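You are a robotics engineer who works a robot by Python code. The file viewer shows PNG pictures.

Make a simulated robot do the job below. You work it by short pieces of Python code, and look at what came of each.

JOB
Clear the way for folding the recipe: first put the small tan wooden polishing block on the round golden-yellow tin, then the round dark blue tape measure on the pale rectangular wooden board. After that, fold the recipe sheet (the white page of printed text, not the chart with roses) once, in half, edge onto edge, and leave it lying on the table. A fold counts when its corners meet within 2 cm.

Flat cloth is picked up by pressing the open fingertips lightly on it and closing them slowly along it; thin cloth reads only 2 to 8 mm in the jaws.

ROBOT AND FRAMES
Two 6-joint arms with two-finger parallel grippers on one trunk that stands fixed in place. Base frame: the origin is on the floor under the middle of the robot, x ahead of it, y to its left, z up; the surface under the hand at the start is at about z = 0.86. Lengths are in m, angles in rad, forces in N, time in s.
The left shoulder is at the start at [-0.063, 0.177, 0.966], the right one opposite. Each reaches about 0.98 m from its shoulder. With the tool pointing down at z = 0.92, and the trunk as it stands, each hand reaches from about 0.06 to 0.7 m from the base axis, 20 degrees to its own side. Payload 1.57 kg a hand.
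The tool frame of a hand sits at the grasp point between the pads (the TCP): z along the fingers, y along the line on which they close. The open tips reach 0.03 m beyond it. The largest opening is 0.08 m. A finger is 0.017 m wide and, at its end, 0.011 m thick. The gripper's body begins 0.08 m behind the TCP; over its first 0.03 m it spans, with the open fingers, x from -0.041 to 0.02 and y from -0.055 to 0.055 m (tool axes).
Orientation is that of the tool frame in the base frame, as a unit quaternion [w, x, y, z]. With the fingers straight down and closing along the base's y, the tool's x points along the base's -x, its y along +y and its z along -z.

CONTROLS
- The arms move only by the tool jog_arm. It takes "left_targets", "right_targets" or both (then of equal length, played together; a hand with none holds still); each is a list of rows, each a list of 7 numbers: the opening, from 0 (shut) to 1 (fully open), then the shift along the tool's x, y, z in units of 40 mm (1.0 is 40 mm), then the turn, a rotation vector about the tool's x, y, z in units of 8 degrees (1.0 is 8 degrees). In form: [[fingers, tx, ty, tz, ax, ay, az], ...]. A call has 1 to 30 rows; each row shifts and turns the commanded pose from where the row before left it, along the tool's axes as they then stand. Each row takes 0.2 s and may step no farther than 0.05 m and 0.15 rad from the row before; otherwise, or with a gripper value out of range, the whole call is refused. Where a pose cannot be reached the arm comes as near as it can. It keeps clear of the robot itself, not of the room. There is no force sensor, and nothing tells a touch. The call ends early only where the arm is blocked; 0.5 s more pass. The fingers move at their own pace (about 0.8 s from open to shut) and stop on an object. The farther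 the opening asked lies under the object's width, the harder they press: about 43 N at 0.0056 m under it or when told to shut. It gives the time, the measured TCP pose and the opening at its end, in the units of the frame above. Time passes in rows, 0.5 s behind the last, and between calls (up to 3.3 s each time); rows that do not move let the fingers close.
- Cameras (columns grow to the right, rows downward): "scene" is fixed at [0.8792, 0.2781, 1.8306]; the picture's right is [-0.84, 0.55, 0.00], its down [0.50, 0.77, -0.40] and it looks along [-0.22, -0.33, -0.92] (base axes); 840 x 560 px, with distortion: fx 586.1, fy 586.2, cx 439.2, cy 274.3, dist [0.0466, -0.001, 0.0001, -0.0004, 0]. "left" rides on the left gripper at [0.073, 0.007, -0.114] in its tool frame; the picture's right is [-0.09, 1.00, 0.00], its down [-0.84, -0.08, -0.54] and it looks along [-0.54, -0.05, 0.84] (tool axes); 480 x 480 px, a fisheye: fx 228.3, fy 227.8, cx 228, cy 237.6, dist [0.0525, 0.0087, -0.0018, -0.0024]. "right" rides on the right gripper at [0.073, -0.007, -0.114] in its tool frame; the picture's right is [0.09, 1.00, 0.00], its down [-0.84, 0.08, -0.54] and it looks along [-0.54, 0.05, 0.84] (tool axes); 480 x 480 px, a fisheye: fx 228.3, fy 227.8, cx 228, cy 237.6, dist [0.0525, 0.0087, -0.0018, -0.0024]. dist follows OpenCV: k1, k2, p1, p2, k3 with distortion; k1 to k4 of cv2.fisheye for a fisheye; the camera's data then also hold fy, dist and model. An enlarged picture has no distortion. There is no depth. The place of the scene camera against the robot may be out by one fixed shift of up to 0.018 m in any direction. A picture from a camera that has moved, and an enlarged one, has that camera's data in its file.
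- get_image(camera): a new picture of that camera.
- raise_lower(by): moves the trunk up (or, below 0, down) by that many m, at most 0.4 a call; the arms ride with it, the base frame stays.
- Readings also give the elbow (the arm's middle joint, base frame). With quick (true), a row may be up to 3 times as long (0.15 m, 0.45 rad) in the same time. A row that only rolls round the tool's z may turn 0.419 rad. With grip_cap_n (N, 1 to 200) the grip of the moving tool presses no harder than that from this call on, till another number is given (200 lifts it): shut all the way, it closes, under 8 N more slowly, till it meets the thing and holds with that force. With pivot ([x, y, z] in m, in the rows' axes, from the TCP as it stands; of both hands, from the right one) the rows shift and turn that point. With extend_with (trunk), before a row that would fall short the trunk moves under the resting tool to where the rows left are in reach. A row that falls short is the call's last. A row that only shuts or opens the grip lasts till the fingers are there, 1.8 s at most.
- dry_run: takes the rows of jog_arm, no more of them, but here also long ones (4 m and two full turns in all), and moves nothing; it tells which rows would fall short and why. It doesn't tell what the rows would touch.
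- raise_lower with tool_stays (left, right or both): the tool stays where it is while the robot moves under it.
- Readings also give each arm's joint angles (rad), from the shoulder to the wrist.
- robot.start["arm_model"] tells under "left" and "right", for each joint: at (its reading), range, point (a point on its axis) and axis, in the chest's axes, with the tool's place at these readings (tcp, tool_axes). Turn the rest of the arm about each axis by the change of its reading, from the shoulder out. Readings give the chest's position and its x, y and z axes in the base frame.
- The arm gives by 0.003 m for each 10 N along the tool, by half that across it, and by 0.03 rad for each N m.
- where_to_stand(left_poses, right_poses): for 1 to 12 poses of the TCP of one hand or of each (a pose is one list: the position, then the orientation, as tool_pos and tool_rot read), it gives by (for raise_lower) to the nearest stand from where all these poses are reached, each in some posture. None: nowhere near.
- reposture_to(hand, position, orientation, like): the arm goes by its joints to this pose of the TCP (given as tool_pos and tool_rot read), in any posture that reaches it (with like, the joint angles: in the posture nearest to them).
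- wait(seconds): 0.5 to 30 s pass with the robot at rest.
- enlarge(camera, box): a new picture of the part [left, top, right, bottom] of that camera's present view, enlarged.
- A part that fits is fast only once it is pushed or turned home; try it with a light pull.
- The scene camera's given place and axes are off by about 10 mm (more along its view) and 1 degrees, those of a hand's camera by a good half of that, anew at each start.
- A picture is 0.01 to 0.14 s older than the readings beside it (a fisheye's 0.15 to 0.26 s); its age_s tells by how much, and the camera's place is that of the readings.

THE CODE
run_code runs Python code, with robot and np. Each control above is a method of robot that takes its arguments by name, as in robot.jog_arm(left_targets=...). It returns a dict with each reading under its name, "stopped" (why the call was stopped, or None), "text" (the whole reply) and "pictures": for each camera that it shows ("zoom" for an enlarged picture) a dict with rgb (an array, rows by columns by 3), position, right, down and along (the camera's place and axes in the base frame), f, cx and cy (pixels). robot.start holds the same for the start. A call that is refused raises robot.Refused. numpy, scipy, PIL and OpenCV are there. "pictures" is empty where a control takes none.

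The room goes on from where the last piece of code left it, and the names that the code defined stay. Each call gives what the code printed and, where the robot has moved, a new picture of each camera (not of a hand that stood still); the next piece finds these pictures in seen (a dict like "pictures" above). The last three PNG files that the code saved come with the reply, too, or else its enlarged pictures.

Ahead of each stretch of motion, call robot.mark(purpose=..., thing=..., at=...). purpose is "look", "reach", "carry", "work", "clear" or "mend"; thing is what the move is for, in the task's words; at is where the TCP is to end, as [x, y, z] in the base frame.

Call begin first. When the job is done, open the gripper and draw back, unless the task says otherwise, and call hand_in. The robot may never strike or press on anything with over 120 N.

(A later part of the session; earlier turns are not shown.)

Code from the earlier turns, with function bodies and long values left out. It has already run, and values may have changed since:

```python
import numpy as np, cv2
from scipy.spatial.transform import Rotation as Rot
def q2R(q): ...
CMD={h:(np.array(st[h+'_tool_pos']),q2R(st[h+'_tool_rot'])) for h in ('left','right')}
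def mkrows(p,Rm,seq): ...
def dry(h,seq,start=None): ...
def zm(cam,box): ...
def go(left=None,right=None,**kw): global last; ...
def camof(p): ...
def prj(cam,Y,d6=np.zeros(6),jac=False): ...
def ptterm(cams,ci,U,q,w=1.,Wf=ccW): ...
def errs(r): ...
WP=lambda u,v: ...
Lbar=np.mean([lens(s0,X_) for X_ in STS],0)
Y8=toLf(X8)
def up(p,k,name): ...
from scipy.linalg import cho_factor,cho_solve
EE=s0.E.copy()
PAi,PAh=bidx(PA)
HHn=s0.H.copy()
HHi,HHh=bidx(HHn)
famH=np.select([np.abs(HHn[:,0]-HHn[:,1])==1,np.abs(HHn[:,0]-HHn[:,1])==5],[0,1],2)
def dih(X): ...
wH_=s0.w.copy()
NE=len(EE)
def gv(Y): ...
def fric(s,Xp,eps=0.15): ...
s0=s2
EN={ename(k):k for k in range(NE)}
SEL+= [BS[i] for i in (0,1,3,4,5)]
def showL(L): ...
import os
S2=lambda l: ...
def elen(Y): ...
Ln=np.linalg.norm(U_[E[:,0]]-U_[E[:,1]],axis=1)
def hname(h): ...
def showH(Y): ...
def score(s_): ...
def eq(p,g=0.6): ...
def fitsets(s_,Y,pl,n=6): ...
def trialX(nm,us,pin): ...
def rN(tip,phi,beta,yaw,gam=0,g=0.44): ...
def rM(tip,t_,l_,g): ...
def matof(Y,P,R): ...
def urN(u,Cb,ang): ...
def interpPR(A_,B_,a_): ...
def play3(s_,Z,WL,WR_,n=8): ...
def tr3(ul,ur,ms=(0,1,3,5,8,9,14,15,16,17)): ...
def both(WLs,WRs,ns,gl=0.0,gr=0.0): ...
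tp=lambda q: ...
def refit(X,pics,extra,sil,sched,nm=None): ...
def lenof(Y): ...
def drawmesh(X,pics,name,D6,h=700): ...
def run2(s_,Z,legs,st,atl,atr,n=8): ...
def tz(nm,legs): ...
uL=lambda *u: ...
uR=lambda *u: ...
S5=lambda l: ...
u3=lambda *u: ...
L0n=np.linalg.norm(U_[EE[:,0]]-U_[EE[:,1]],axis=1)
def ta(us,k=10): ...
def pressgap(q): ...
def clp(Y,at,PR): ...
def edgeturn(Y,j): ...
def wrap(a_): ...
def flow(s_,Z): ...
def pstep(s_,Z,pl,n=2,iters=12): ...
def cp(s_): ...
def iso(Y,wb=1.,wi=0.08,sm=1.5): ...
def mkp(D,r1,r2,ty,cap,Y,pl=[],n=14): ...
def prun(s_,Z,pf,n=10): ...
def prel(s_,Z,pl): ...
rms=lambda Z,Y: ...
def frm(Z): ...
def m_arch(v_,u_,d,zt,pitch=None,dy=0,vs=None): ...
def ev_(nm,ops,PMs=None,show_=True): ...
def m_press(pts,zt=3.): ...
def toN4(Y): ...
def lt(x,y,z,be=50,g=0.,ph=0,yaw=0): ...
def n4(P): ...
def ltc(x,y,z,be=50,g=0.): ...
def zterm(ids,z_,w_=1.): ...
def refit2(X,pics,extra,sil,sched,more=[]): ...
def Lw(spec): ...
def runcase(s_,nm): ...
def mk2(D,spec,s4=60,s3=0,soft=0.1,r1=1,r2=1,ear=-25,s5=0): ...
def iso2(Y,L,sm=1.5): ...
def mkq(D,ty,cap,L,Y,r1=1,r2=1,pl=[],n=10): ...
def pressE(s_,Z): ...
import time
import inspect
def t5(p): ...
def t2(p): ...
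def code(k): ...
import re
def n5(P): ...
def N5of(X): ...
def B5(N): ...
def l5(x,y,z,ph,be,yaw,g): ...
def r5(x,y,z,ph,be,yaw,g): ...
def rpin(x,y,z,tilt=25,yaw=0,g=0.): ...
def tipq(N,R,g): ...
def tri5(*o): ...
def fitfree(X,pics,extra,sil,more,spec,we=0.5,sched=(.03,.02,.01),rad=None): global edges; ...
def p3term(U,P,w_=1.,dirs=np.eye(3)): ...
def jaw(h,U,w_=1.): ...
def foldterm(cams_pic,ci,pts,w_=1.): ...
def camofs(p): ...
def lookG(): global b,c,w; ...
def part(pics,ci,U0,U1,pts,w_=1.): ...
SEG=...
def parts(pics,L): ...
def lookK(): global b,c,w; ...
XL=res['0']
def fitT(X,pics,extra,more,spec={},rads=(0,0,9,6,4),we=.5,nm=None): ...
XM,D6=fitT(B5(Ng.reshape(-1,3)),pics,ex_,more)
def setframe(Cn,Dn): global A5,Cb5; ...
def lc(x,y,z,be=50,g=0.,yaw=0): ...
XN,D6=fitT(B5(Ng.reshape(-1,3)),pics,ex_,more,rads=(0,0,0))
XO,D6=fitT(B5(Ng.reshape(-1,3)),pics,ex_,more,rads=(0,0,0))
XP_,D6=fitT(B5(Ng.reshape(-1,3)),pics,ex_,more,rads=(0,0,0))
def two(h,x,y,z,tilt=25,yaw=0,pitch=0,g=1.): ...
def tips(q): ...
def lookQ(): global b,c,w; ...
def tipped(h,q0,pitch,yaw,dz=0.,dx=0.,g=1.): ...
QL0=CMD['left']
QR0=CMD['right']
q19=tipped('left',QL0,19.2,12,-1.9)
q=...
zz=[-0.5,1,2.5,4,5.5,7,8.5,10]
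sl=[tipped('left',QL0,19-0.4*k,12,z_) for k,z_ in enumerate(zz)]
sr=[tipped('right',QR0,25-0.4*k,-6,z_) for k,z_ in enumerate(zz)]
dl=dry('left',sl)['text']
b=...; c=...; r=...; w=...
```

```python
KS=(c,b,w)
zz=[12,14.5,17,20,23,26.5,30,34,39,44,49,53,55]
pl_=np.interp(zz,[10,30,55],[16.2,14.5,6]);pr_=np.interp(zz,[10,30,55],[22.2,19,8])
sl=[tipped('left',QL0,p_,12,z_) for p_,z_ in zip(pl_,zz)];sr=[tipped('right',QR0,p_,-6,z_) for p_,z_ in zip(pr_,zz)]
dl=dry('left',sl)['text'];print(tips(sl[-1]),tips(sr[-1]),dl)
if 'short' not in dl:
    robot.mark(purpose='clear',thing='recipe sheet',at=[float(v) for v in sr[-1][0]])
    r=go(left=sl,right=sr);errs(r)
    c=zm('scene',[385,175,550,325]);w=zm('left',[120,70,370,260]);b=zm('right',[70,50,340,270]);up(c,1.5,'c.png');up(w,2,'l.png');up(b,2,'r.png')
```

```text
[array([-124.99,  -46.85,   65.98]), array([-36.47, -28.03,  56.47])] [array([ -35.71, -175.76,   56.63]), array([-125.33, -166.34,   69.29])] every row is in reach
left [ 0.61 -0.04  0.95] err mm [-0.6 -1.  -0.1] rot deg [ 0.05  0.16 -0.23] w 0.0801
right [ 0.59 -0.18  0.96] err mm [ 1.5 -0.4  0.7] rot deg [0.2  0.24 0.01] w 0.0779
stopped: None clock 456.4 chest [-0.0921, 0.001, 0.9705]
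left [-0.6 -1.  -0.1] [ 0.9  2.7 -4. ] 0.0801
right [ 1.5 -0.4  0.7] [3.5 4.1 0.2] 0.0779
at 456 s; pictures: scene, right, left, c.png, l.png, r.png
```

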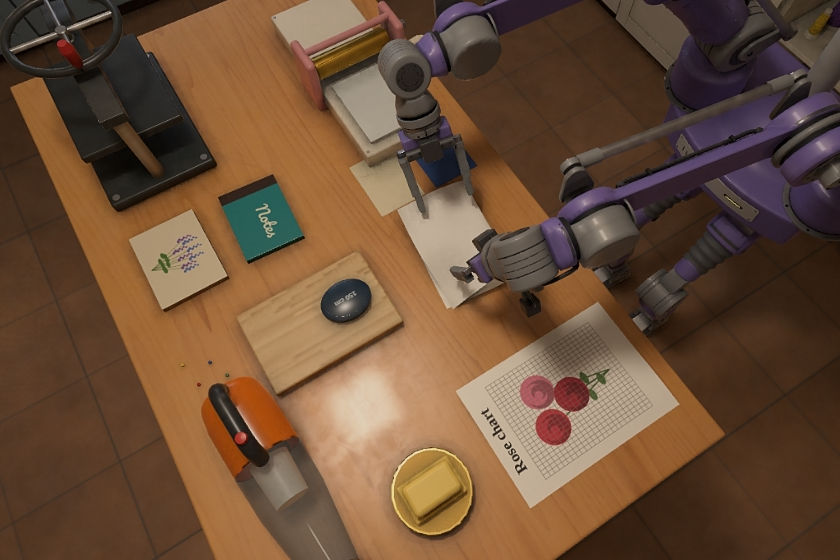

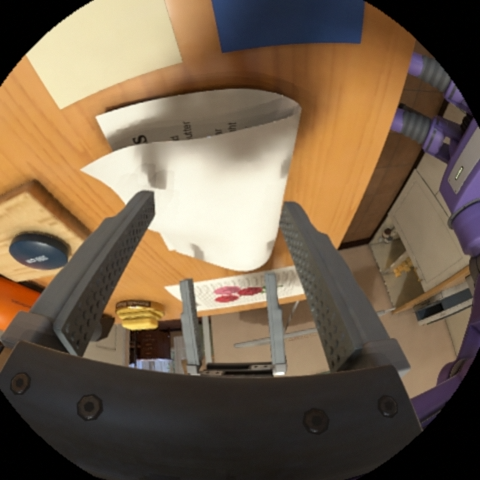

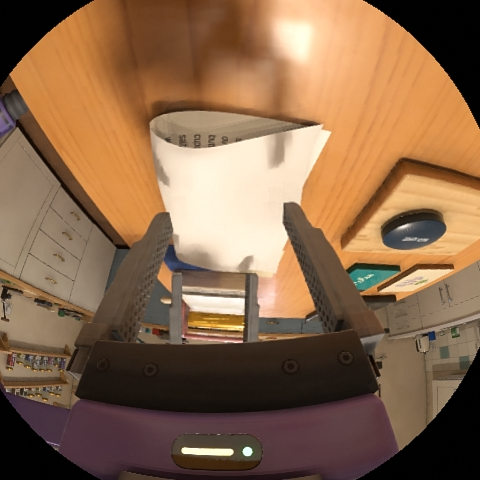

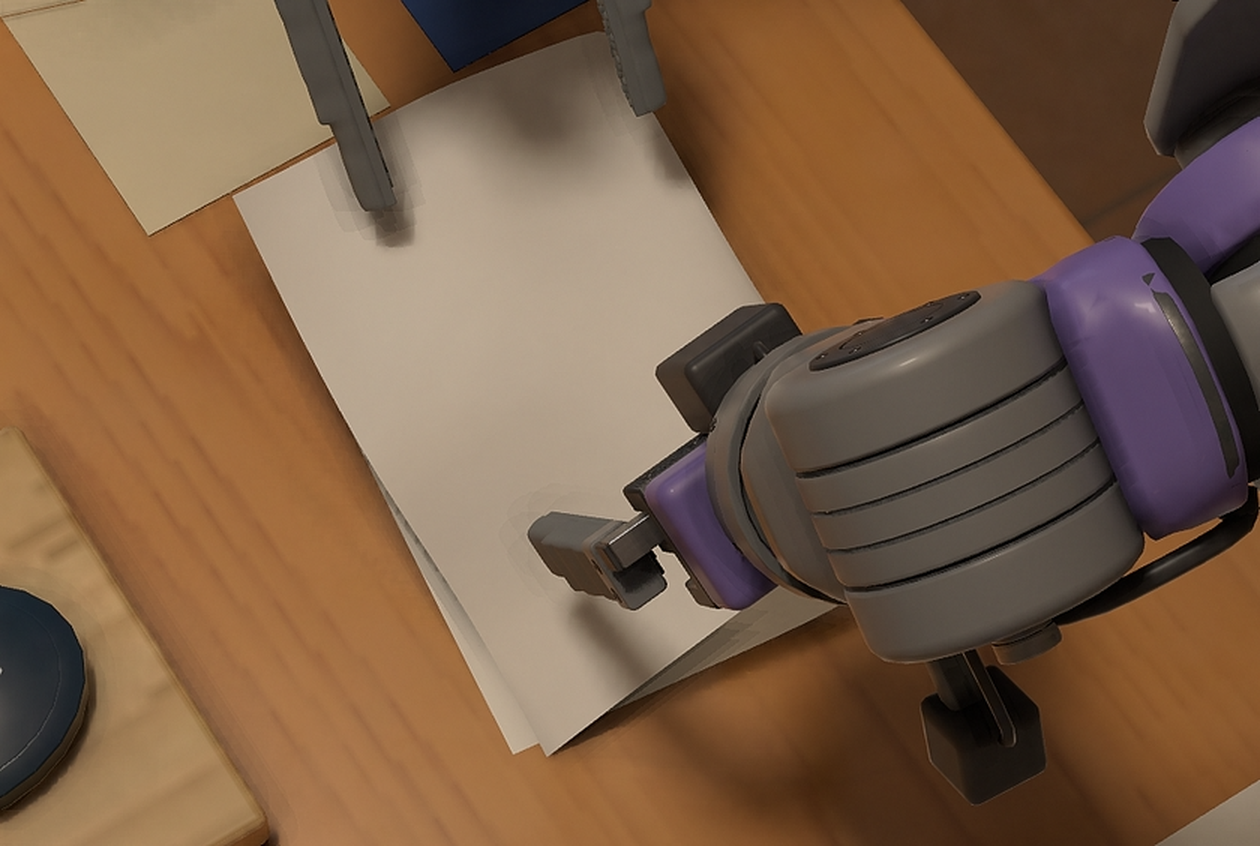

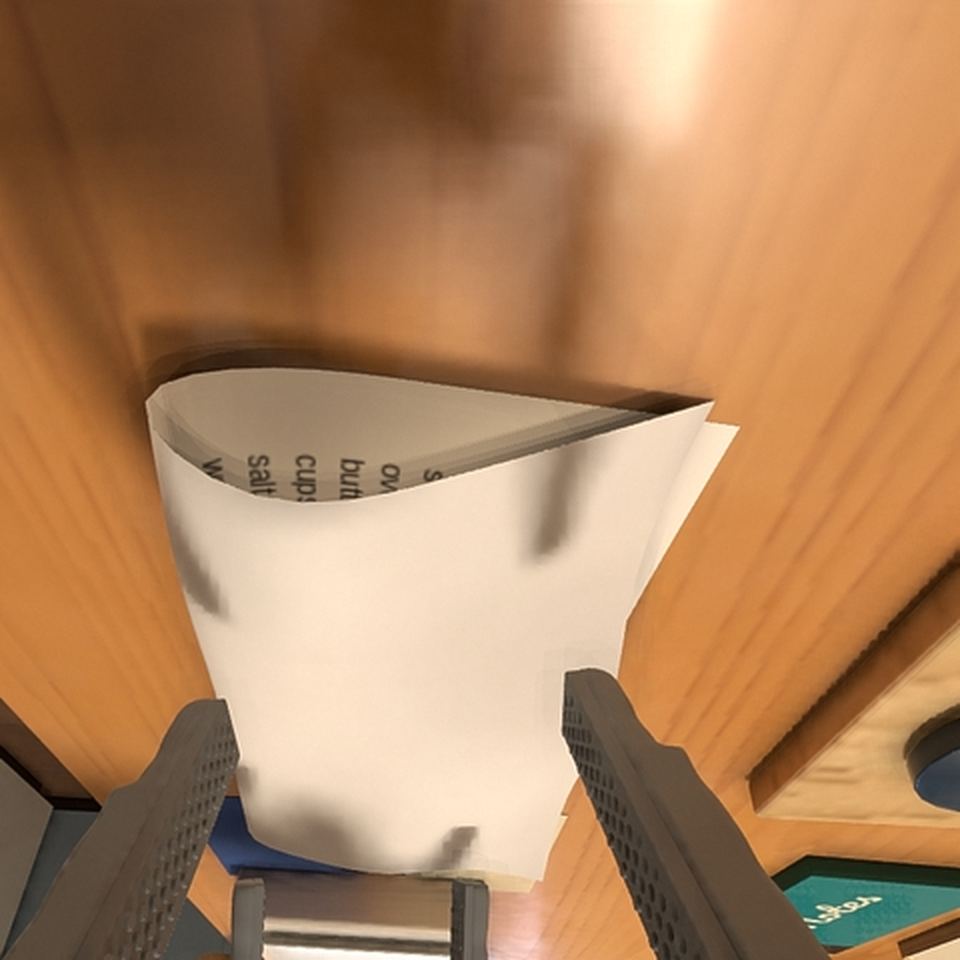

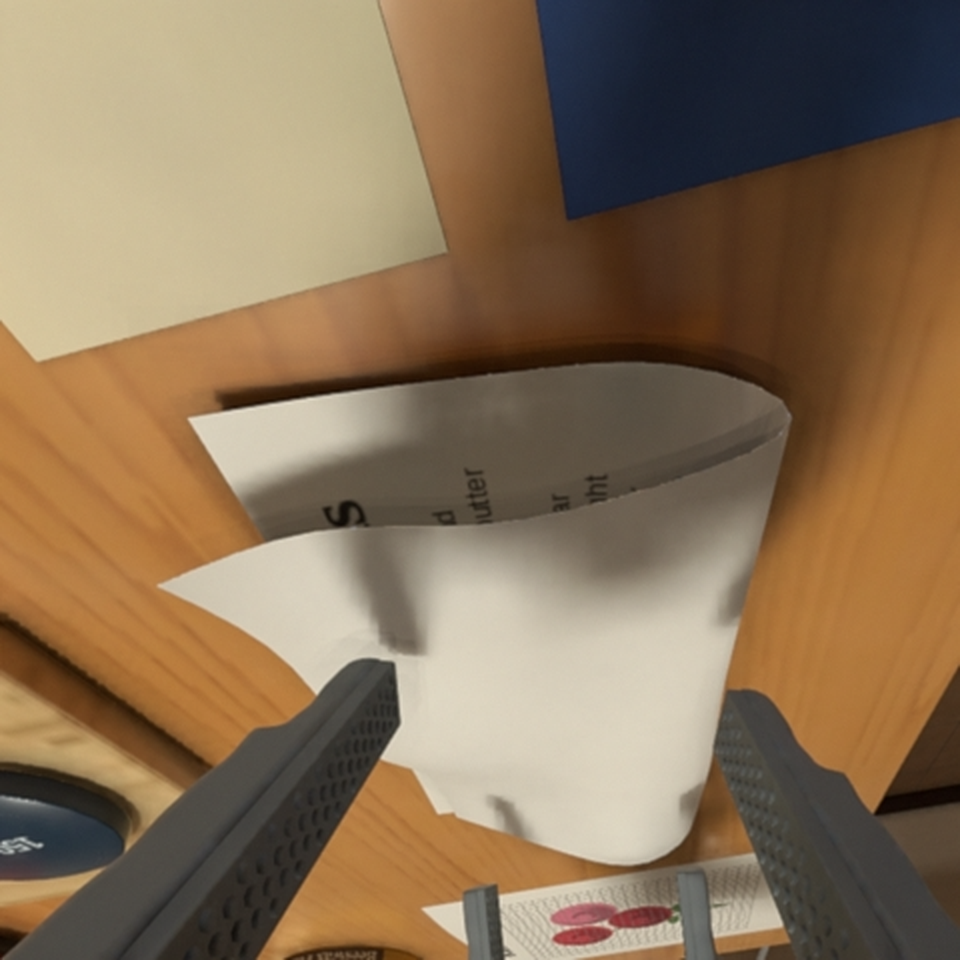

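```python
np.set_printoptions(precision=0,suppress=True,linewidth=220)
KT=(c,b,w);pics=[c,b,w]
print('A',tri5((c,*t5((232,195))),(b,*t2((158,586))),(w,*t2((542,880)))),'B',tri5((c,*t5((549,756))),(w,*t2((714,401)))),'C',tri5((c,*t5((513,754))),(w,*t2((740,427)))),'D',tri5((b,*t2((188,418))),(w,*t2((566,816)))))
ex_=[(0,np.array([[297,0],[0,0.],[297,210]]),S5([(549,756),(513,754),(232,195)]),2),
(2,np.array([[297,0],[0,0.],[297,210],[148.5,0]]),S2([(714,401),(740,427),(542,880),(146,404)]),2),(1,np.array([[297,210],[148.5,210],[0,210]]),S2([(158,586),(791,417),(188,418)]),2)]
PL_=[(0,'N',S5([(270,270),(310,350),(350,432),(400,510),(450,590),(500,680)]),1.5),(0,'F',S5([(400,535),(440,612),(480,690)]),1.5),
(0,'Lu',S5([(590,722),(640,685),(690,646),(735,612)]),2),(0,'Ll',S5([(640,700),(720,665),(800,627)]),1.5),
(0,'Ru',S5([(280,169),(330,142),(400,105),(460,74),(530,46),(590,32)]),1.5),
(2,'Lu',S2([(160,437),(200,468),(250,493),(310,502),(380,495),(450,478),(550,449),(640,424)]),2),(2,'Ll',S2([(175,379),(220,370),(280,367),(380,376),(500,391),(620,408)]),2),
(2,'N',S2([(690,450),(660,535),(628,620),(548,850)]),1),(2,'F',S2([(700,495),(660,565)]),1),(2,'Ru',S2([(262,843),(320,858),(400,871),(500,877)]),.7),
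(1,'Ru',S2([(220,559),(270,541),(340,528),(440,525),(520,520),(600,502),(680,480),(750,452)]),2),(1,'Rl',S2([(260,406),(400,385),(540,369),(630,362),(700,369),(755,387)]),2),
(1,'N',S2([(200,603),(250,632),(300,675),(410,768)]),1),(1,'F',S2([(220,468),(255,522)]),1),(1,'Lu',S2([(500,830),(560,851),(620,864),(670,855)]),.7),(1,'V',S2([(775,480),(755,570),(735,650),(712,770)]),.7),(2,'V',S2([(160,490),(185,590),(210,680),(246,790)]),.7)]
more=parts(pics,PL_)
Ng=Y8.copy()-[0,0,1.5];Ng=Ng+[-6,-2,0]
XT,D6=fitT(B5(Ng),pics,ex_,more,rads=(0,0,9,6,4))
print(N5of(XT).reshape(9,15));showH(XT);np.set_printoptions(precision=1,suppress=True,linewidth=220);showL(elen(XT));print(gv(XT),D6)
cl=type(SEL[1][0]);print(cl.__mro__)
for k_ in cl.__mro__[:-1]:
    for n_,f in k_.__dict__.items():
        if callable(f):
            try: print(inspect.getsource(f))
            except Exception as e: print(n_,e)
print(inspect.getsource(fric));print([(s[0].soft,s[0].kh[:3]) for s in SEL])
```

```text
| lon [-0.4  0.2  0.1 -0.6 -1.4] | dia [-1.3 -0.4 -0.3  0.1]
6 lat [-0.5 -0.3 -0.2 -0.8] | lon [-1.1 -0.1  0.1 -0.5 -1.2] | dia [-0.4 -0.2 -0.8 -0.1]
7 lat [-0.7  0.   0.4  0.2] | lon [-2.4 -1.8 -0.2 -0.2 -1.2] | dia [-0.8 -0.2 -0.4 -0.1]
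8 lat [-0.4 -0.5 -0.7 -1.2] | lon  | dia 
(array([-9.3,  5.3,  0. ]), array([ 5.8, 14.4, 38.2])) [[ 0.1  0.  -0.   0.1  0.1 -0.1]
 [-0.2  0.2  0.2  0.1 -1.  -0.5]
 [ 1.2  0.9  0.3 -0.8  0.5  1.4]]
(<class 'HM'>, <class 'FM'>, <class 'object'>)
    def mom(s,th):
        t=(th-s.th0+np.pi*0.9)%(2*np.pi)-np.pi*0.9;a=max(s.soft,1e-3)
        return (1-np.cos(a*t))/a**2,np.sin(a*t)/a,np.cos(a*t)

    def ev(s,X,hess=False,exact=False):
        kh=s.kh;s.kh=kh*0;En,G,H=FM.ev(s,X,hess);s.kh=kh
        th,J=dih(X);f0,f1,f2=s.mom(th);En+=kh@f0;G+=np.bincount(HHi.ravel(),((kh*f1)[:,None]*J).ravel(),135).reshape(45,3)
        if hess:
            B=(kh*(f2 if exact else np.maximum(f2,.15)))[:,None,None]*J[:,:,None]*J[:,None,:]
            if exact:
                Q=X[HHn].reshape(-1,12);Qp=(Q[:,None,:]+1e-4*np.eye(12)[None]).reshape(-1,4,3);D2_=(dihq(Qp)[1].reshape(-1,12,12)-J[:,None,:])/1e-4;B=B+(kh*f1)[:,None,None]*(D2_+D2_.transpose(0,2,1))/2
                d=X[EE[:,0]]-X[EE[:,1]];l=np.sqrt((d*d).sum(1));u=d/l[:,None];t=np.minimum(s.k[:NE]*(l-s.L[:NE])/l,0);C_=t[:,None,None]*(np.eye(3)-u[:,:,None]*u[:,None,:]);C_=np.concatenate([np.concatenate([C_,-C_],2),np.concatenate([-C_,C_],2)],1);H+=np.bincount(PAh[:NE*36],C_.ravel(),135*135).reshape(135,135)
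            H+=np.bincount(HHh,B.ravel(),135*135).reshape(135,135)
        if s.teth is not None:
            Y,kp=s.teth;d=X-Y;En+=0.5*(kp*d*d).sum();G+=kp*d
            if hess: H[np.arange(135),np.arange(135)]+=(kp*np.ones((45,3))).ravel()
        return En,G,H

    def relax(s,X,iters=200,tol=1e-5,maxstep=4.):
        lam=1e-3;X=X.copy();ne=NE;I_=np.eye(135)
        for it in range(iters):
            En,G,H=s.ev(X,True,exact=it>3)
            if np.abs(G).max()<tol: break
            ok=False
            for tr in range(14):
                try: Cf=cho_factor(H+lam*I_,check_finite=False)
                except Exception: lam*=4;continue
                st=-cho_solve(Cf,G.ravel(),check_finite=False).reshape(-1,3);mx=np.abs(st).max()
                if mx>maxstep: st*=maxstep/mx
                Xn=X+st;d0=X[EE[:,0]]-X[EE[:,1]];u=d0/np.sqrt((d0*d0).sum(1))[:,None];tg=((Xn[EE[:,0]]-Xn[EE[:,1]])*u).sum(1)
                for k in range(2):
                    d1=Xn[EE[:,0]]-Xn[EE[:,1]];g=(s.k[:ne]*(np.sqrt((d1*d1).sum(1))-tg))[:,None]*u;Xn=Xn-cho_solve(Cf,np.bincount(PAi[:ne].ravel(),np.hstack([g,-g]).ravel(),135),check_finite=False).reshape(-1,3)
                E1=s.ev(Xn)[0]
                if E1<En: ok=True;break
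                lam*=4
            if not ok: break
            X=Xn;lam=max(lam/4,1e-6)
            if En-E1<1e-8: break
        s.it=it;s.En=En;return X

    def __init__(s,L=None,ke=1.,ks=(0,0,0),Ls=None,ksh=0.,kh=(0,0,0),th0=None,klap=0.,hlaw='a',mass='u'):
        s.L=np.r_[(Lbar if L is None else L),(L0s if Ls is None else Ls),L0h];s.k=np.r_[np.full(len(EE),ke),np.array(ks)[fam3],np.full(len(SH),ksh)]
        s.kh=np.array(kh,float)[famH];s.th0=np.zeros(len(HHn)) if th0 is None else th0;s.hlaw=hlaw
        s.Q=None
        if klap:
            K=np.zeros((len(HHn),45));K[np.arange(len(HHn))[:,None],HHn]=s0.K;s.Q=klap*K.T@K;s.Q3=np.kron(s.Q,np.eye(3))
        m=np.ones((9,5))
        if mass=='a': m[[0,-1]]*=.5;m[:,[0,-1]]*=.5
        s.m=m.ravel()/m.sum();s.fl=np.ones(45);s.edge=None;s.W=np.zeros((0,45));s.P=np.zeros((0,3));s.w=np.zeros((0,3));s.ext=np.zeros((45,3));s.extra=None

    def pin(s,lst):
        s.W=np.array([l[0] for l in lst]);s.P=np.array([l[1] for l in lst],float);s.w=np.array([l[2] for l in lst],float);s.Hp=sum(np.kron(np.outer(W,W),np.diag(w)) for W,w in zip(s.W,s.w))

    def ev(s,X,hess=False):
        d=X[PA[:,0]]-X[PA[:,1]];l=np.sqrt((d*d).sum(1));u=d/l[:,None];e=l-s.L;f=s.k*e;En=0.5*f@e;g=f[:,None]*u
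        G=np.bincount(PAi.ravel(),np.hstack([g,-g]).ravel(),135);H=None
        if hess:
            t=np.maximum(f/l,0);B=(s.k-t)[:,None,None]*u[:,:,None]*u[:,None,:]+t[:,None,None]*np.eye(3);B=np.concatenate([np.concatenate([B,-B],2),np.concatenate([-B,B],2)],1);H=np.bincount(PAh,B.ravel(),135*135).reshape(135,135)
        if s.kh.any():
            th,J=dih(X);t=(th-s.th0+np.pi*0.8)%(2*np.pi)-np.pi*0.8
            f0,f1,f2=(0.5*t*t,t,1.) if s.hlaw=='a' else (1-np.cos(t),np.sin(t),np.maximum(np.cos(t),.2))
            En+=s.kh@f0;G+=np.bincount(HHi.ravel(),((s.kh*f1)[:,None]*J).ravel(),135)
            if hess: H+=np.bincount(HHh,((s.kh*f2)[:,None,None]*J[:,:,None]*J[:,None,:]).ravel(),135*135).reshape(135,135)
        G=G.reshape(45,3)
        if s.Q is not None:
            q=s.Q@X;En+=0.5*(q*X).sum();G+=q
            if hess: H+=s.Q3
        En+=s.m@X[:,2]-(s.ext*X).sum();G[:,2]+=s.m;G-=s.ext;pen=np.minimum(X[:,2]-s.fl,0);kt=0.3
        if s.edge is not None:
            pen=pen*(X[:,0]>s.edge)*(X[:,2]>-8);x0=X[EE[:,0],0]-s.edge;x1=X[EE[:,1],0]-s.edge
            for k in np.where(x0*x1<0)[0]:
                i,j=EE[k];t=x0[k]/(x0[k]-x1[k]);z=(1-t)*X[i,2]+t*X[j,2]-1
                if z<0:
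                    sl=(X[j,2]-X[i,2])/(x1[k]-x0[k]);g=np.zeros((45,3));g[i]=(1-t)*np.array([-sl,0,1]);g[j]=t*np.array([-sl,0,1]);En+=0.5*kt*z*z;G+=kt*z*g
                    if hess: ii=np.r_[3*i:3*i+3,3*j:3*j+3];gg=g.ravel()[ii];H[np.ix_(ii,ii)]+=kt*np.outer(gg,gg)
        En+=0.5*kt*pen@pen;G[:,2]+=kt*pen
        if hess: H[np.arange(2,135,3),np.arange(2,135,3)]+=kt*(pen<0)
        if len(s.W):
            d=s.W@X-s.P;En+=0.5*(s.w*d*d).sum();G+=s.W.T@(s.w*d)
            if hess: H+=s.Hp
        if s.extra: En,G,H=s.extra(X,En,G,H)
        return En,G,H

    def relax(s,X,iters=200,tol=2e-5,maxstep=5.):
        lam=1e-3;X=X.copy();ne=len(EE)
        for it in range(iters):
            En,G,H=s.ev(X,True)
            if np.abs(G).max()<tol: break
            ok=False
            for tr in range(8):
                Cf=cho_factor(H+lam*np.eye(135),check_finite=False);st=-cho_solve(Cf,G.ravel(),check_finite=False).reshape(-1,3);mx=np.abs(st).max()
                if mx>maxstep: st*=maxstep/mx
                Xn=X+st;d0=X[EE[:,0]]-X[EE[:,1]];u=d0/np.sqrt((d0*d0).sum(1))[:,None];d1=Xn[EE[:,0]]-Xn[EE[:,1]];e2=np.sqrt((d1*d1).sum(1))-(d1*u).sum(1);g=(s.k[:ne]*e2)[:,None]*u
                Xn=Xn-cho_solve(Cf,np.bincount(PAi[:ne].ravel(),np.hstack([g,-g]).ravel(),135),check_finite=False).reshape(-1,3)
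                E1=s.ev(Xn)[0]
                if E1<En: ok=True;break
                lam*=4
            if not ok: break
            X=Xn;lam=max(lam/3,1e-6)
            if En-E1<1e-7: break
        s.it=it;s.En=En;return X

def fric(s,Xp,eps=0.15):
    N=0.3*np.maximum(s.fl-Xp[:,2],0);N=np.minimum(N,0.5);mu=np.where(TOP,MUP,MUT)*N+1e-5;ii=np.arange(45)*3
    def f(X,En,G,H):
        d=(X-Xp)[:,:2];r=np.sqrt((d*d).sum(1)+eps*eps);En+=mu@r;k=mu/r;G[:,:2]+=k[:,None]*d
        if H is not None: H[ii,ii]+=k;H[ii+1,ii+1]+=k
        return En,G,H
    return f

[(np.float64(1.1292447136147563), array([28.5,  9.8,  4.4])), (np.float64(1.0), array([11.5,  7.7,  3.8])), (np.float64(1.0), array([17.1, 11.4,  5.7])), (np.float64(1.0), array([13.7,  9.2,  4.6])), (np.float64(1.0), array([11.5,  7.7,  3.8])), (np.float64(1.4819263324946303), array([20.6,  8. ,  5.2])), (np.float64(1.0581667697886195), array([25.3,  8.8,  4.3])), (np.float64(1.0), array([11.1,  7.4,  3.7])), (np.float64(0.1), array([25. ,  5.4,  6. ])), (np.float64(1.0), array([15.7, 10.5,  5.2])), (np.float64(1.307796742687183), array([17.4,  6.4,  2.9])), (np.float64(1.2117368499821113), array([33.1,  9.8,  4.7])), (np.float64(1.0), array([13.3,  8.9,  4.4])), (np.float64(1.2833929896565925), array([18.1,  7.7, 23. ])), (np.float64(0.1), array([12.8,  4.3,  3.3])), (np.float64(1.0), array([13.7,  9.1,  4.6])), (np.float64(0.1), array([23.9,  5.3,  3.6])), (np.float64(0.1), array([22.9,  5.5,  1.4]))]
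at 456 s; pictures: none, as the robot has not moved
```

```python
np.set_printoptions(precision=0,suppress=True,linewidth=220)
print(N5of(XT).reshape(9,15));showH(XT)
np.set_printoptions(precision=1,suppress=True,linewidth=220)
print('Lbar');showL(Lbar);print(L0n[:6],Ln[:6],NE,len(HHn),wH_[:6],famH[:6])
print([type(x) for x in SEL[1]],[ (round(float(s[0].soft),1),np.abs(np.degrees(s[0].th0)).max().round(0)) for s in SEL])
LL=np.array([s[0].L[:NE] for s in SEL]);print('mean');showL(LL.mean(0));print('sd');showL(LL.std(0)+Ln)
print(os.cpu_count())
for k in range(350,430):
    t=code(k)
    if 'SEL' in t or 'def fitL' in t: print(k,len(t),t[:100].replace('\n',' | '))
```

```text
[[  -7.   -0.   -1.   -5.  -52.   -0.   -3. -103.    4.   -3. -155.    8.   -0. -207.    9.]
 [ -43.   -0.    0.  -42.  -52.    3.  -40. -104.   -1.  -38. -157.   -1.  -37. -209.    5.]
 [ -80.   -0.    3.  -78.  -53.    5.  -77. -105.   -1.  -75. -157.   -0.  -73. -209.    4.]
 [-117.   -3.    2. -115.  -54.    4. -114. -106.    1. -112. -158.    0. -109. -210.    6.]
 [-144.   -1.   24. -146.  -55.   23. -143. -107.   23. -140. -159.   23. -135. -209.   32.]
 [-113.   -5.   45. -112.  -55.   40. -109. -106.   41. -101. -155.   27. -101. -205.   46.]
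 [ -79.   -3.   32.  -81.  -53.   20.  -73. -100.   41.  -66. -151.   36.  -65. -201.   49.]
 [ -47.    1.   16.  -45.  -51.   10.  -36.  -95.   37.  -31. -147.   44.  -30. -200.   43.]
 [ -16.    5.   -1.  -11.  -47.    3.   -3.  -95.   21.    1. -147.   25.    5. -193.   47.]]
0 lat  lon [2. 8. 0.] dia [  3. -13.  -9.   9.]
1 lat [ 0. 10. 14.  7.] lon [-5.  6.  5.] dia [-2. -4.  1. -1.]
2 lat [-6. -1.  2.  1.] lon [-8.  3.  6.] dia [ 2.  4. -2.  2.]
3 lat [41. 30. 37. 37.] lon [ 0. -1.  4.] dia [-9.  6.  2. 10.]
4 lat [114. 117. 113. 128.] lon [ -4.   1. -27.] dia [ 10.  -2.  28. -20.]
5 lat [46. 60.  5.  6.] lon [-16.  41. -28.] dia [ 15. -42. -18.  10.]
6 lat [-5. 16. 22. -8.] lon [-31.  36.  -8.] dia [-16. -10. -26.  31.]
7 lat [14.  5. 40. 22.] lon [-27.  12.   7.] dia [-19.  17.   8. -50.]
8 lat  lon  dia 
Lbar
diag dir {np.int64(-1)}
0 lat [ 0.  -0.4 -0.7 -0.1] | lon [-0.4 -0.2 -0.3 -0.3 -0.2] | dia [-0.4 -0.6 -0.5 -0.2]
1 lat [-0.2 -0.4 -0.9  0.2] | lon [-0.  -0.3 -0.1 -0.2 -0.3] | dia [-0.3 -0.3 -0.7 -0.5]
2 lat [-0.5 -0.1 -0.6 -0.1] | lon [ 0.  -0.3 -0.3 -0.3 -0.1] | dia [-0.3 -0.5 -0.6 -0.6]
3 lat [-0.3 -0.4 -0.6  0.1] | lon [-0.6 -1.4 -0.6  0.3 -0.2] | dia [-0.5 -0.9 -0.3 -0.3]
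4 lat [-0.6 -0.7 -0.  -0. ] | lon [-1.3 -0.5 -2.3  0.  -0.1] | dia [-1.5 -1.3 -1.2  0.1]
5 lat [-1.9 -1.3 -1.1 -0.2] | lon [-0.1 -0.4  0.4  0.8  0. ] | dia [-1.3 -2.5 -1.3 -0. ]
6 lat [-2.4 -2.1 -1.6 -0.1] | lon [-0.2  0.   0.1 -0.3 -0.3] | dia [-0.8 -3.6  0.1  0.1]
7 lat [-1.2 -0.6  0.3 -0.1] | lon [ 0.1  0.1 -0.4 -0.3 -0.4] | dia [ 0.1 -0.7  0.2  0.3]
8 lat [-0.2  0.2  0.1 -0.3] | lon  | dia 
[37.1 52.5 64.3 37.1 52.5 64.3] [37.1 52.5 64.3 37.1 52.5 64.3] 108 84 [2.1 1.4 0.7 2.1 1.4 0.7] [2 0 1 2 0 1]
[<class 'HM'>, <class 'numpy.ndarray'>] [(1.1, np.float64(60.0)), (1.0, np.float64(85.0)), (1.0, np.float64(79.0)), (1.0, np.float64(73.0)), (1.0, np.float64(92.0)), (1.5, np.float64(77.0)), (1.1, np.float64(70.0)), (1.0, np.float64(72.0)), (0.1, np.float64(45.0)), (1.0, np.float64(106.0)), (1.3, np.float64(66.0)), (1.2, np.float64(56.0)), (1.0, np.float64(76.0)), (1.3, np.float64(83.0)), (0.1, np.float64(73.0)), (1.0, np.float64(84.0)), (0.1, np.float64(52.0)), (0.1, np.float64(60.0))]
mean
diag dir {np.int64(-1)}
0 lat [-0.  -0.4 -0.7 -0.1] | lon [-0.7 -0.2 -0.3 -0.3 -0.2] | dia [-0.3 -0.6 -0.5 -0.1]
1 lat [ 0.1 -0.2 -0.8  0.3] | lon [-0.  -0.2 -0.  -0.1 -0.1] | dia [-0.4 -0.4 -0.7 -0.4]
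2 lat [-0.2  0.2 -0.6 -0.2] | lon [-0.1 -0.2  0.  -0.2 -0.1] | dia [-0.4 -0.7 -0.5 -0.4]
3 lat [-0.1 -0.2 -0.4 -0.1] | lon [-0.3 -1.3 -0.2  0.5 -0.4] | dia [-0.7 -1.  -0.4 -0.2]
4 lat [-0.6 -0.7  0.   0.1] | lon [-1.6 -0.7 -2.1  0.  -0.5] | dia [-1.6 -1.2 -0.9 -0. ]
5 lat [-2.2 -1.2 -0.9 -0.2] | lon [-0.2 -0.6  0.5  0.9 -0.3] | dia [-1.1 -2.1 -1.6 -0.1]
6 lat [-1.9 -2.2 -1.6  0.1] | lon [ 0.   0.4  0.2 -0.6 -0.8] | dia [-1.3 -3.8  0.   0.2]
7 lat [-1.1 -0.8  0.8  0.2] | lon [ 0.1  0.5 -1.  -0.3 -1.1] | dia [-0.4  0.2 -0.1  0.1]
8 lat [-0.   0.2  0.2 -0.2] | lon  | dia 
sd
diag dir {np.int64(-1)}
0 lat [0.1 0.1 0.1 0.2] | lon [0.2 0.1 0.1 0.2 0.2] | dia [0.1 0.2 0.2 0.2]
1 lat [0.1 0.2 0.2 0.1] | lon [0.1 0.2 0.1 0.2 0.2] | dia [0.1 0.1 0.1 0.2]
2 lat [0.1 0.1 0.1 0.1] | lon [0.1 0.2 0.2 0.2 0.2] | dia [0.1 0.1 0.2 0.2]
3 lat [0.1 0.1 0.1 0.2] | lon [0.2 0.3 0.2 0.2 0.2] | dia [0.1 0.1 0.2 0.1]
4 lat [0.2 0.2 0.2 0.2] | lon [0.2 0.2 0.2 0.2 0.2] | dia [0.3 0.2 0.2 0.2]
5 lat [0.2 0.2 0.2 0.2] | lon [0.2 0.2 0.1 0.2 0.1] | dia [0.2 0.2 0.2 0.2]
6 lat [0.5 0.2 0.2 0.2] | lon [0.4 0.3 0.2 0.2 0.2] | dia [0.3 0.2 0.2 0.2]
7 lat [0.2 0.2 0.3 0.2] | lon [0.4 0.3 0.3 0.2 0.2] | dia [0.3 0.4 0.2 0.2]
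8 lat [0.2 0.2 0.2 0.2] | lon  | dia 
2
at 456 s; pictures: none, as the robot has not moved
```

```python
idx={}
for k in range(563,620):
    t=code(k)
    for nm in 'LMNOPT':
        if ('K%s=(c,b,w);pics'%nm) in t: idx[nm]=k
print(idx)
DATA={}
for nm,k in idx.items():
    t=code(k);i0=t.index('ex_=[');i1=t.index('more=parts');ns=dict(globals());exec(t[i0:i1],ns)
    pics_=list(globals()['K'+nm]);X0_={'L':XL,'M':XM,'N':XN,'O':XO,'P':XP_,'T':XT}[nm]
    DATA[nm]=dict(pics=pics_,ex=ns['ex_'],PL=ns['PL_'],X=X0_.copy())
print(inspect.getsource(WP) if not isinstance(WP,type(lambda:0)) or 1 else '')
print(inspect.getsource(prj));print(s0.K.shape,s0.K[:3],HHn[:3],EE[:3],Lw({})[:3],list(EN)[:8])
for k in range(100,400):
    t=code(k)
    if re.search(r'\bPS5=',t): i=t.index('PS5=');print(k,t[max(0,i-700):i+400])
```

```text
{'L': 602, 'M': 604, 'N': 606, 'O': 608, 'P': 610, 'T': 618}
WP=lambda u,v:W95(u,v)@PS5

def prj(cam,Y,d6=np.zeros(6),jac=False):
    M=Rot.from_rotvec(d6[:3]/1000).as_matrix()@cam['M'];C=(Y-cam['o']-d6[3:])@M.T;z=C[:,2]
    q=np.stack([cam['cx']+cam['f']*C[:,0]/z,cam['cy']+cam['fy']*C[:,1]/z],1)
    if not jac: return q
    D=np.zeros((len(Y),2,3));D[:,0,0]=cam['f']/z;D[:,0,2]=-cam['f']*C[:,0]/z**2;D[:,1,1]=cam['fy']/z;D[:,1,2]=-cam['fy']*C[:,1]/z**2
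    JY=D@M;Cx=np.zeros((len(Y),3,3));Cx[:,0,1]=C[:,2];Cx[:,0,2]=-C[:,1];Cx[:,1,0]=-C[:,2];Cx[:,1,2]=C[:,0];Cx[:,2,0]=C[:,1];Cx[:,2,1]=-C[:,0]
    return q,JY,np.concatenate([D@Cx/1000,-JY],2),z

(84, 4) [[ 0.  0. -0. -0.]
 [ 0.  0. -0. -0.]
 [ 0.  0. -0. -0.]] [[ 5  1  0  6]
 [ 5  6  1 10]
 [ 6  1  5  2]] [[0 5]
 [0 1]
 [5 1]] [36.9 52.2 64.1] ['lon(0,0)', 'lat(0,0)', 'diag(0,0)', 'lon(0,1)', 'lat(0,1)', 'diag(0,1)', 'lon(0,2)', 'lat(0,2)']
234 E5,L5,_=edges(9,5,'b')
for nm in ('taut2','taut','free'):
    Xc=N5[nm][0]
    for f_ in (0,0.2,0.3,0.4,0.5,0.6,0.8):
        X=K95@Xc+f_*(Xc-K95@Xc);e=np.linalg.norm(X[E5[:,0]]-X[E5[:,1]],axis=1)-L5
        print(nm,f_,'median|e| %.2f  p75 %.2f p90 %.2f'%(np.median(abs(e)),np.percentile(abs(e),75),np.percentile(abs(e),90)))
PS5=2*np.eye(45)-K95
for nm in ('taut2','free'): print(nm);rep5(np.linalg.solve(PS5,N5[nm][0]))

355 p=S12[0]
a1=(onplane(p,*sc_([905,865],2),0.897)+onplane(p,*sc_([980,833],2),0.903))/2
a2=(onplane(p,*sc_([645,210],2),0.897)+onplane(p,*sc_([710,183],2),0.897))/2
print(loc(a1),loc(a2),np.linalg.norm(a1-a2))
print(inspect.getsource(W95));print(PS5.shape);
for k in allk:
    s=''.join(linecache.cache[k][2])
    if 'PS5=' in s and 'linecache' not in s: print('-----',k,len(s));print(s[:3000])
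at 456 s; pictures: none, as the robot has not moved
```

```python
import scipy.sparse as sp, scipy.sparse.linalg as spl
U0=np.array([[37.125*i,52.5*j,0] for i in range(9) for j in range(5)])
def cotK():
    K=np.zeros((len(HHn),45))
    ct=lambda a,b,c_:((U0[b]-U0[a])@(U0[c_]-U0[a]))/np.linalg.norm(np.cross(U0[b]-U0[a],U0[c_]-U0[a]))
    for h,(v0,v1,v2,v3) in enumerate(HHn):
        a1,a2,a3,a4=ct(v0,v1,v2),ct(v0,v3,v1),ct(v1,v2,v0),ct(v1,v0,v3);K[h,[v0,v1,v2,v3]]=[a3+a4,a1+a2,-(a1+a3),-(a2+a4)]
    return K
KC=cotK();QB=KC.T@KC/1949.;print(np.abs(KC@U0).max());QB3=np.kron(QB,np.eye(3))
LN0=Ln*0.994;rowE=np.minimum(EE[:,0],EE[:,1])//5
def edgeJ(X):
    d=X[EE[:,0]]-X[EE[:,1]];l=np.sqrt((d*d).sum(1));u=d/l[:,None];J=np.zeros((NE,45,3));J[np.arange(NE),EE[:,0]]=u;J[np.arange(NE),EE[:,1]]=-u;return l,u,J.reshape(NE,135)
def geoH(l,u,lam):
    B=(lam/l)[:,None,None]*(np.eye(3)-u[:,:,None]*u[:,None,:]);B=np.concatenate([np.concatenate([B,-B],2),np.concatenate([-B,B],2)],1);return np.bincount(PAh[:NE*36],B.ravel(),135*135).reshape(135,135)
def dihJ(X):
    th,J=dih(X);M_=np.zeros((len(HHn),135));np.put_along_axis(M_,HHi.reshape(len(HHn),12),J,1);return th,M_
FLO=np.where(np.arange(45)//5>4,861.8,860.4);wn=1/45
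class St:
    def __init__(s,d,pins=()):
        s.cams=[camof(p) for p in d['pics']];s.nc=len(s.cams)
        s.terms=[ptterm(s.cams,ci,U,q,w_*0.6,WP) for ci,U,q,w_ in d['ex']]+[part(d['pics'],ci,*SEG[s_],p_,w_*(0.25 if s_=='V' else 0.6)) for ci,s_,p_,w_ in d['PL']]
        s.wc=np.array([[3]*6]+[[1/3,1/3,1/3,.7,.7,.7]]*(s.nc-1)).ravel();s.pins=pins
        s.n=135+NE+45+90+6*s.nc+3*len(pins);s.v=np.zeros(s.n);s.v[:135]=d['X'].ravel();s.v[135+NE:135+NE+45]=(d['X'][:,2]<FLO+3)*1.
    def res(s,v,L,D,tau,sf,jac=True,sl=0.1):
        X=v[:135].reshape(45,3);lam=v[135:243];n=v[243:288];f=v[288:378].reshape(45,2);D6=v[378:378+6*s.nc].reshape(-1,6);pf=v[378+6*s.nc:].reshape(-1,3);R=[];Js=[];Jg=[];ng=NE+1+len(HHn)
        def add(r,J=None,G_=None):
            R.append(r)
            if jac: Js.append(J);Jg.append(np.zeros((len(r),ng)) if G_ is None else G_)
        rs=[];JJ=[]
        for t in s.terms:
            r,W,dY,ci,Jc=t(X,D6);sc=1/np.sqrt(np.sqrt(1+(r/2)**2));rs.append(r*sc)
            if jac: J=np.zeros((len(r),s.n));J[:,:135]=(W[:,:,None]*dY[:,None,:]).reshape(len(r),135);J[:,378+6*ci:384+6*ci]=Jc;JJ.append(J*sc[:,None])
        add(np.concatenate(rs),np.vstack(JJ) if jac else None)
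        l,u,Je=edgeJ(X);J=G_=None
        if jac: J=np.zeros((NE,s.n));J[:,:135]=Je/sl;G_=np.zeros((NE,ng));G_[:,:NE]=-np.eye(NE)/sl
        add((l-L)/sl,J,G_)
        th,Jh=dihJ(X);Fb=D*(QB@X).ravel();F=Fb+Je.T@lam*wn+Jh.T@tau;F=F.reshape(45,3).copy();F[:,2]+=wn*(1-n);F[:,:2]-=wn*f*(np.maximum(n,0)[:,None]+0.01)
        for k,(W,_) in enumerate(s.pins): F+=wn*W[:,None]*pf[k]
        if jac:
            J=np.zeros((135,s.n));J[:,:135]=D*QB3+geoH(l,u,lam*wn);J[:,135:243]=Je.T*wn;ii=np.arange(45);J[3*ii+2,243+ii]=-wn
            for k in range(2): J[3*ii+k,288+2*ii+k]=-wn*(np.maximum(n,0)+0.01);J[3*ii+k,243+ii]=-wn*f[:,k]*(n>0)
            for k,(W,_) in enumerate(s.pins): J[:,378+6*s.nc+3*k:381+6*s.nc+3*k]=wn*np.kron(W[:,None],np.eye(3))
            G_=np.zeros((135,ng));G_[:,NE]=Fb;G_[:,NE+1:]=Jh.T;J/=sf*wn;G_/=sf*wn
        add(F.ravel()/(sf*wn),J,G_)
        a=(X[:,2]-FLO)/2.;q=np.sqrt(a*a+n*n+0.01)
        if jac: J=np.zeros((45,s.n));J[ii,3*ii+2]=(a/q-1)/2/0.15;J[ii,243+ii]=(n/q-1)/0.15
        add((q-a-n)/0.15,J)
        wp=np.r_[np.full(NE,1/100),np.zeros(45),np.full(90,1/0.4),s.wc,np.full(3*len(s.pins),1/30)]
        if jac: J=np.zeros((len(wp),s.n));J[np.arange(len(wp)),135+np.arange(len(wp))]=wp
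        add(wp*v[135:],J)
        if s.pins:
            if jac:
                J=np.zeros((len(s.pins),s.n))
                for k,(W,_) in enumerate(s.pins): J[k,2:135:3]=W
            add(np.array([W@X[:,2]-z_ for W,z_ in s.pins]),J)
        cs=np.array([r@r for r in R])
        return (cs,np.concatenate(R),np.vstack(Js),np.vstack(Jg)) if jac else cs
def joint(S,g,sf,sT,sP,iters=12,D0=5.5,sl=0.1):
    def prior(g):
        dl=g[:NE]-LN0;sg=np.where(dl>0,0.15,np.where(rowE<3,0.12,sP*np.sqrt(0.3+np.abs(dl))))
        wv=np.r_[1/sg,1/0.25,np.full(len(HHn),1/max(sT,1e-3))/(D0*wH_)];return wv,wv*(g-np.r_[LN0,np.log(D0),np.zeros(len(HHn))])
    mu=1e-2
    for it in range(iters):
        wv,rp=prior(g);Hg=np.diag(wv**2);gg=wv*rp;B=[];tot=rp@rp
        for s in S:
            cs,r,J,G_=s.res(s.v,g[:NE],np.exp(g[NE]),g[NE+1:],sf,sl=sl);B.append((J.T@J,J.T@G_,J.T@r));Hg=Hg+G_.T@G_;gg=gg+G_.T@r;tot+=cs.sum()
        for tr in range(7):
            Hs=Hg+mu*np.eye(len(g));gs=gg.copy();CF=[]
            for A,C_,a in B:
                cf=cho_factor(A+mu*np.eye(len(a)),check_finite=False);Z=cho_solve(cf,np.c_[C_,a],check_finite=False);Hs=Hs-C_.T@Z[:,:-1];gs=gs-C_.T@Z[:,-1];CF.append(Z)
            dg=-np.linalg.solve(Hs,gs);g2=g+dg;V=[s.v-Z[:,-1]-Z[:,:-1]@dg for s,Z in zip(S,CF)]
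            r2=wv*(g2-np.r_[LN0,np.log(D0),np.zeros(len(HHn))]);C2=[s.res(v,g2[:NE],np.exp(g2[NE]),g2[NE+1:],sf,False,sl=sl) for s,v in zip(S,V)];t2_=r2@r2+sum(c_.sum() for c_ in C2)
            if t2_<tot: break
            mu*=5
        else: break
        g=g2
        for s,v in zip(S,V): s.v=v
        mu=max(mu/4,1e-4)
        if tot-t2_<1e-3*tot: break
    print('sf',sf,'it',it,'tot %.0f prior %.0f D %.1f'%(t2_,r2@r2,np.exp(g[NE])),[c_.round(0)[:5] for c_ in C2]);return g
t0=time.time();S3_=[St(DATA[n]) for n in 'MPT'];g=np.r_[LN0,np.log(5.5),np.zeros(len(HHn))]
for sf,sl_ in ((3,.5),(1,.3),(.4,.2)): g=joint(S3_,g,sf,0,1.,iters=10,sl=sl_)
print(time.time()-t0);showL(g[:NE]-LN0+Ln)
```

```text
0.0
sf 3 it 9 tot 142 prior 58 D 1.2 [array([12.,  4.,  7.,  0.,  3.]), array([10.,  3., 16.,  0.,  4.]), array([11.,  2.,  9.,  0.,  3.])]
sf 1 it 9 tot 227 prior 82 D 0.9 [array([15.,  3., 25.,  1.,  5.]), array([13.,  2., 20.,  0.,  4.]), array([13.,  2., 37.,  1.,  4.])]
sf 0.4 it 6 tot 521 prior 108 D 0.7 [array([25.,  3., 79., 11.,  6.]), array([16.,  4., 89., 26.,  5.]), array([ 26.,   3., 102.,  14.,   6.])]
2.616598606109619
diag dir {np.int64(-1)}
0 lat [-0. -0. -0. -0.] | lon [-0. -0. -0.  0. -0.] | dia [ 0.  0. -0.  0.]
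1 lat [-0. -0. -0. -0.] | lon [-0.  0. -0.  0. -0.] | dia [-0.  0.  0.  0.]
2 lat [ 0.  0. -0.  0.] | lon [-0.  0. -0. -0.  0.] | dia [ 0.  0.  0. -0.]
3 lat [ 0.   0.  -0.3  0. ] | lon [-4.4  0.   0.  -1.   0. ] | dia [-1.3 -0.5  0.  -0.6]
4 lat [ 0.   0.  -1.3  0. ] | lon [ 0.  -0.8 -0.1  0.  -1.2] | dia [-0.9 -5.4  0.  -2.5]
5 lat [ 0.   0.  -0.3  0. ] | lon [ 0.  -3.4  0.  -0.  -1.2] | dia [-1.2 -0.1 -0.1 -0.7]
6 lat [-0.7 -0.9 -0.5 -0.3] | lon [-0.2 -1.2 -0.1 -0.1 -0.1] | dia [-0.4 -0.  -0.4 -0.1]
7 lat [-0.9 -2.1 -1.3 -0.3] | lon [-1.4 -0.2 -0.1 -1.3 -0.7] | dia [-0.1 -0.1  0.   0. ]
8 lat [-0.2  0.  -0.1 -1.4] | lon  | dia
at 456 s; pictures: none, as the robot has not moved
```

```python
srcj=inspect.getsource(joint).replace('1/0.25','1/0.03');exec(srcj)
t0=time.time();OUT={}
for D0,sT in ((5.5,0),(3.5,0),(5.5,0.3),(3.5,0.3)):
    S3_=[St(DATA[n]) for n in 'MPT'];g=np.r_[LN0,np.log(D0),np.zeros(len(HHn))];print('D',D0,'sT',sT)
    for sf,sl_ in ((6,.5),(2,.4),(1,.3),(.5,.2)): g=joint(S3_,g,sf,sT,1.,iters=20,sl=sl_,D0=D0)
    OUT[D0,sT]=(S3_,g)
    if D0==5.5: showL(g[:NE]-LN0+Ln)
print(time.time()-t0)
```

```text
D 5.5 sT 0
sf 6 it 10 tot 114 prior 35 D 5.4 [array([11.,  4., 12.,  0.,  3.]), array([10.,  3.,  6.,  0.,  6.]), array([11.,  3.,  4.,  0.,  4.])]
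sf 2 it 8 tot 215 prior 49 D 5.0 [array([25.,  4., 36.,  0.,  5.]), array([12.,  3., 29.,  0.,  7.]), array([14.,  4., 22.,  0.,  4.])]
sf 1 it 7 tot 362 prior 69 D 4.8 [array([40.,  4., 55.,  1.,  8.]), array([24.,  4., 60.,  1., 11.]), array([20.,  4., 53.,  1.,  7.])]
sf 0.5 it 12 tot 381 prior 82 D 4.9 [array([30., 11.,  7.,  1., 12.]), array([46., 12., 31.,  2., 24.]), array([37., 15., 55.,  7., 10.])]
diag dir {np.int64(-1)}
0 lat [-0.1 -0.1 -0.  -0. ] | lon [-0.  -0.  -0.  -0.   0.1] | dia [0. 0. 0. 0.]
1 lat [-0. -0. -0. -0.] | lon [-0. -0. -0. -0.  0.] | dia [-0.   0.1  0.   0. ]
2 lat [ 0.1  0.  -0.  -0. ] | lon [-0.  0. -0. -0.  0.] | dia [0. 0. 0. 0.]
3 lat [0.1 0.1 0.  0. ] | lon [-5.5  0.  -0.5 -3.7  0. ] | dia [-3.2 -2.  -0.  -3.1]
4 lat [ 0.   0.  -0.7 -1.3] | lon [ 0.  -0.7  0.  -0.5 -0.1] | dia [-4.8 -1.  -2.2 -1.8]
5 lat [-0.3 -5.2 -1.2 -2. ] | lon [ 0.  -2.7  0.1 -0.1 -0.4] | dia [-1.2 -1.2 -0.8 -0.9]
6 lat [-2.  -1.7 -0.8 -1.1] | lon [ 0.  -2.2  0.  -0.1 -1.2] | dia [-3.5 -0.4 -0.8  0. ]
7 lat [-1.9 -1.3 -0.2 -0.9] | lon [-0.5 -1.3  0.  -1.6 -0.6] | dia [-1.2 -0.1  0.   0. ]
8 lat [-0.7 -0.4 -0.6 -0.6] | lon  | dia 
D 3.5 sT 0
sf 6 it 10 tot 103 prior 25 D 3.4 [array([12.,  4.,  8.,  0.,  3.]), array([11.,  3.,  6.,  0.,  6.]), array([12.,  4.,  5.,  0.,  5.])]
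sf 2 it 7 tot 177 prior 35 D 3.3 [array([21.,  5., 32.,  0.,  4.]), array([13.,  4., 15.,  0.,  7.]), array([14.,  5., 19.,  0.,  4.])]
sf 1 it 6 tot 251 prior 47 D 3.3 [array([25.,  6., 38.,  1.,  6.]), array([18.,  4., 24.,  0.,  8.]), array([20.,  6., 36.,  6.,  5.])]
sf 0.5 it 13 tot 359 prior 63 D 3.3 [array([39., 15., 44.,  3.,  8.]), array([26., 10., 38.,  2., 10.]), array([36., 16., 39.,  3.,  6.])]
D 5.5 sT 0.3
sf 6 it 15 tot 109 prior 37 D 5.4 [array([12.,  5.,  5.,  0.,  3.]), array([10.,  2.,  7.,  0.,  4.]), array([12.,  3.,  5.,  0.,  4.])]
sf 2 it 12 tot 173 prior 55 D 5.2 [array([17.,  6., 14.,  0.,  3.]), array([11.,  2., 18.,  0.,  4.]), array([16.,  4., 19.,  0.,  4.])]
sf 1 it 19 tot 184 prior 67 D 5.1 [array([23.,  4., 12.,  1.,  6.]), array([10.,  1.,  6.,  0.,  5.]), array([14.,  4., 22.,  6.,  4.])]
sf 0.5 it 17 tot 184 prior 74 D 5.2 [array([24.,  4.,  8.,  1.,  7.]), array([12.,  1.,  4.,  0.,  5.]), array([15.,  5., 17.,  1.,  5.])]
diag dir {np.int64(-1)}
0 lat [-0. -0. -0. -0.] | lon [-0. -0. -0.  0.  0.] | dia [ 0.  0. -0.  0.]
1 lat [-0. -0. -0. -0.] | lon [-0. -0. -0. -0. -0.] | dia [-0.  0.  0.  0.]
2 lat [ 0.  0. -0. -0.] | lon [-0. -0. -0.  0. -0.] | dia [ 0. -0.  0.  0.]
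3 lat [ 0.  -0.  -0.1 -0.1] | lon [-3.3 -0.1  0.   0.  -0.1] | dia [-1.1  0.   0.  -0.7]
4 lat [ 0.  -0.  -0.8 -0.6] | lon [ 0.   0.   0.   0.  -1.1] | dia [-0.4 -1.  -0.8 -2.5]
5 lat [-3.5 -1.5 -2.2 -0.5] | lon [ 0.  -0.2  0.   0.  -0.6] | dia [-0.4 -1.  -0.4 -1.2]
6 lat [-4.5 -0.7 -1.1 -0.3] | lon [ 0.  -0.3 -0.  -0.  -0.3] | dia [-3.2 -0.6 -0.3 -0.2]
7 lat [-1.9 -0.1 -0.3 -0. ] | lon [-1.6  0.  -0.1 -0.3 -0.4] | dia [-0.1 -0.5  0.   0. ]
8 lat [-0.1 -0.  -0.2 -0.7] | lon  | dia 
D 3.5 sT 0.3
sf 6 it 11 tot 98 prior 31 D 3.4 [array([11.,  4.,  4.,  0.,  3.]), array([12.,  3.,  3.,  0.,  4.]), array([12.,  3.,  3.,  0.,  4.])]
sf 2 it 6 tot 143 prior 44 D 3.4 [array([15.,  4., 15.,  0.,  3.]), array([14.,  2.,  7.,  0.,  4.]), array([13.,  3., 14.,  0.,  4.])]
sf 1 it 16 tot 203 prior 62 D 3.3 [array([20.,  5., 26.,  0.,  4.]), array([14.,  3.,  8.,  0.,  4.]), array([16.,  5., 32.,  1.,  5.])]
sf 0.5 it 15 tot 177 prior 63 D 3.4 [array([21.,  2.,  5.,  0.,  6.]), array([14.,  2.,  3.,  0.,  7.]), array([20.,  2., 23.,  2.,  5.])]
21.838688373565674
at 456 s; pictures: none, as the robot has not moved
```

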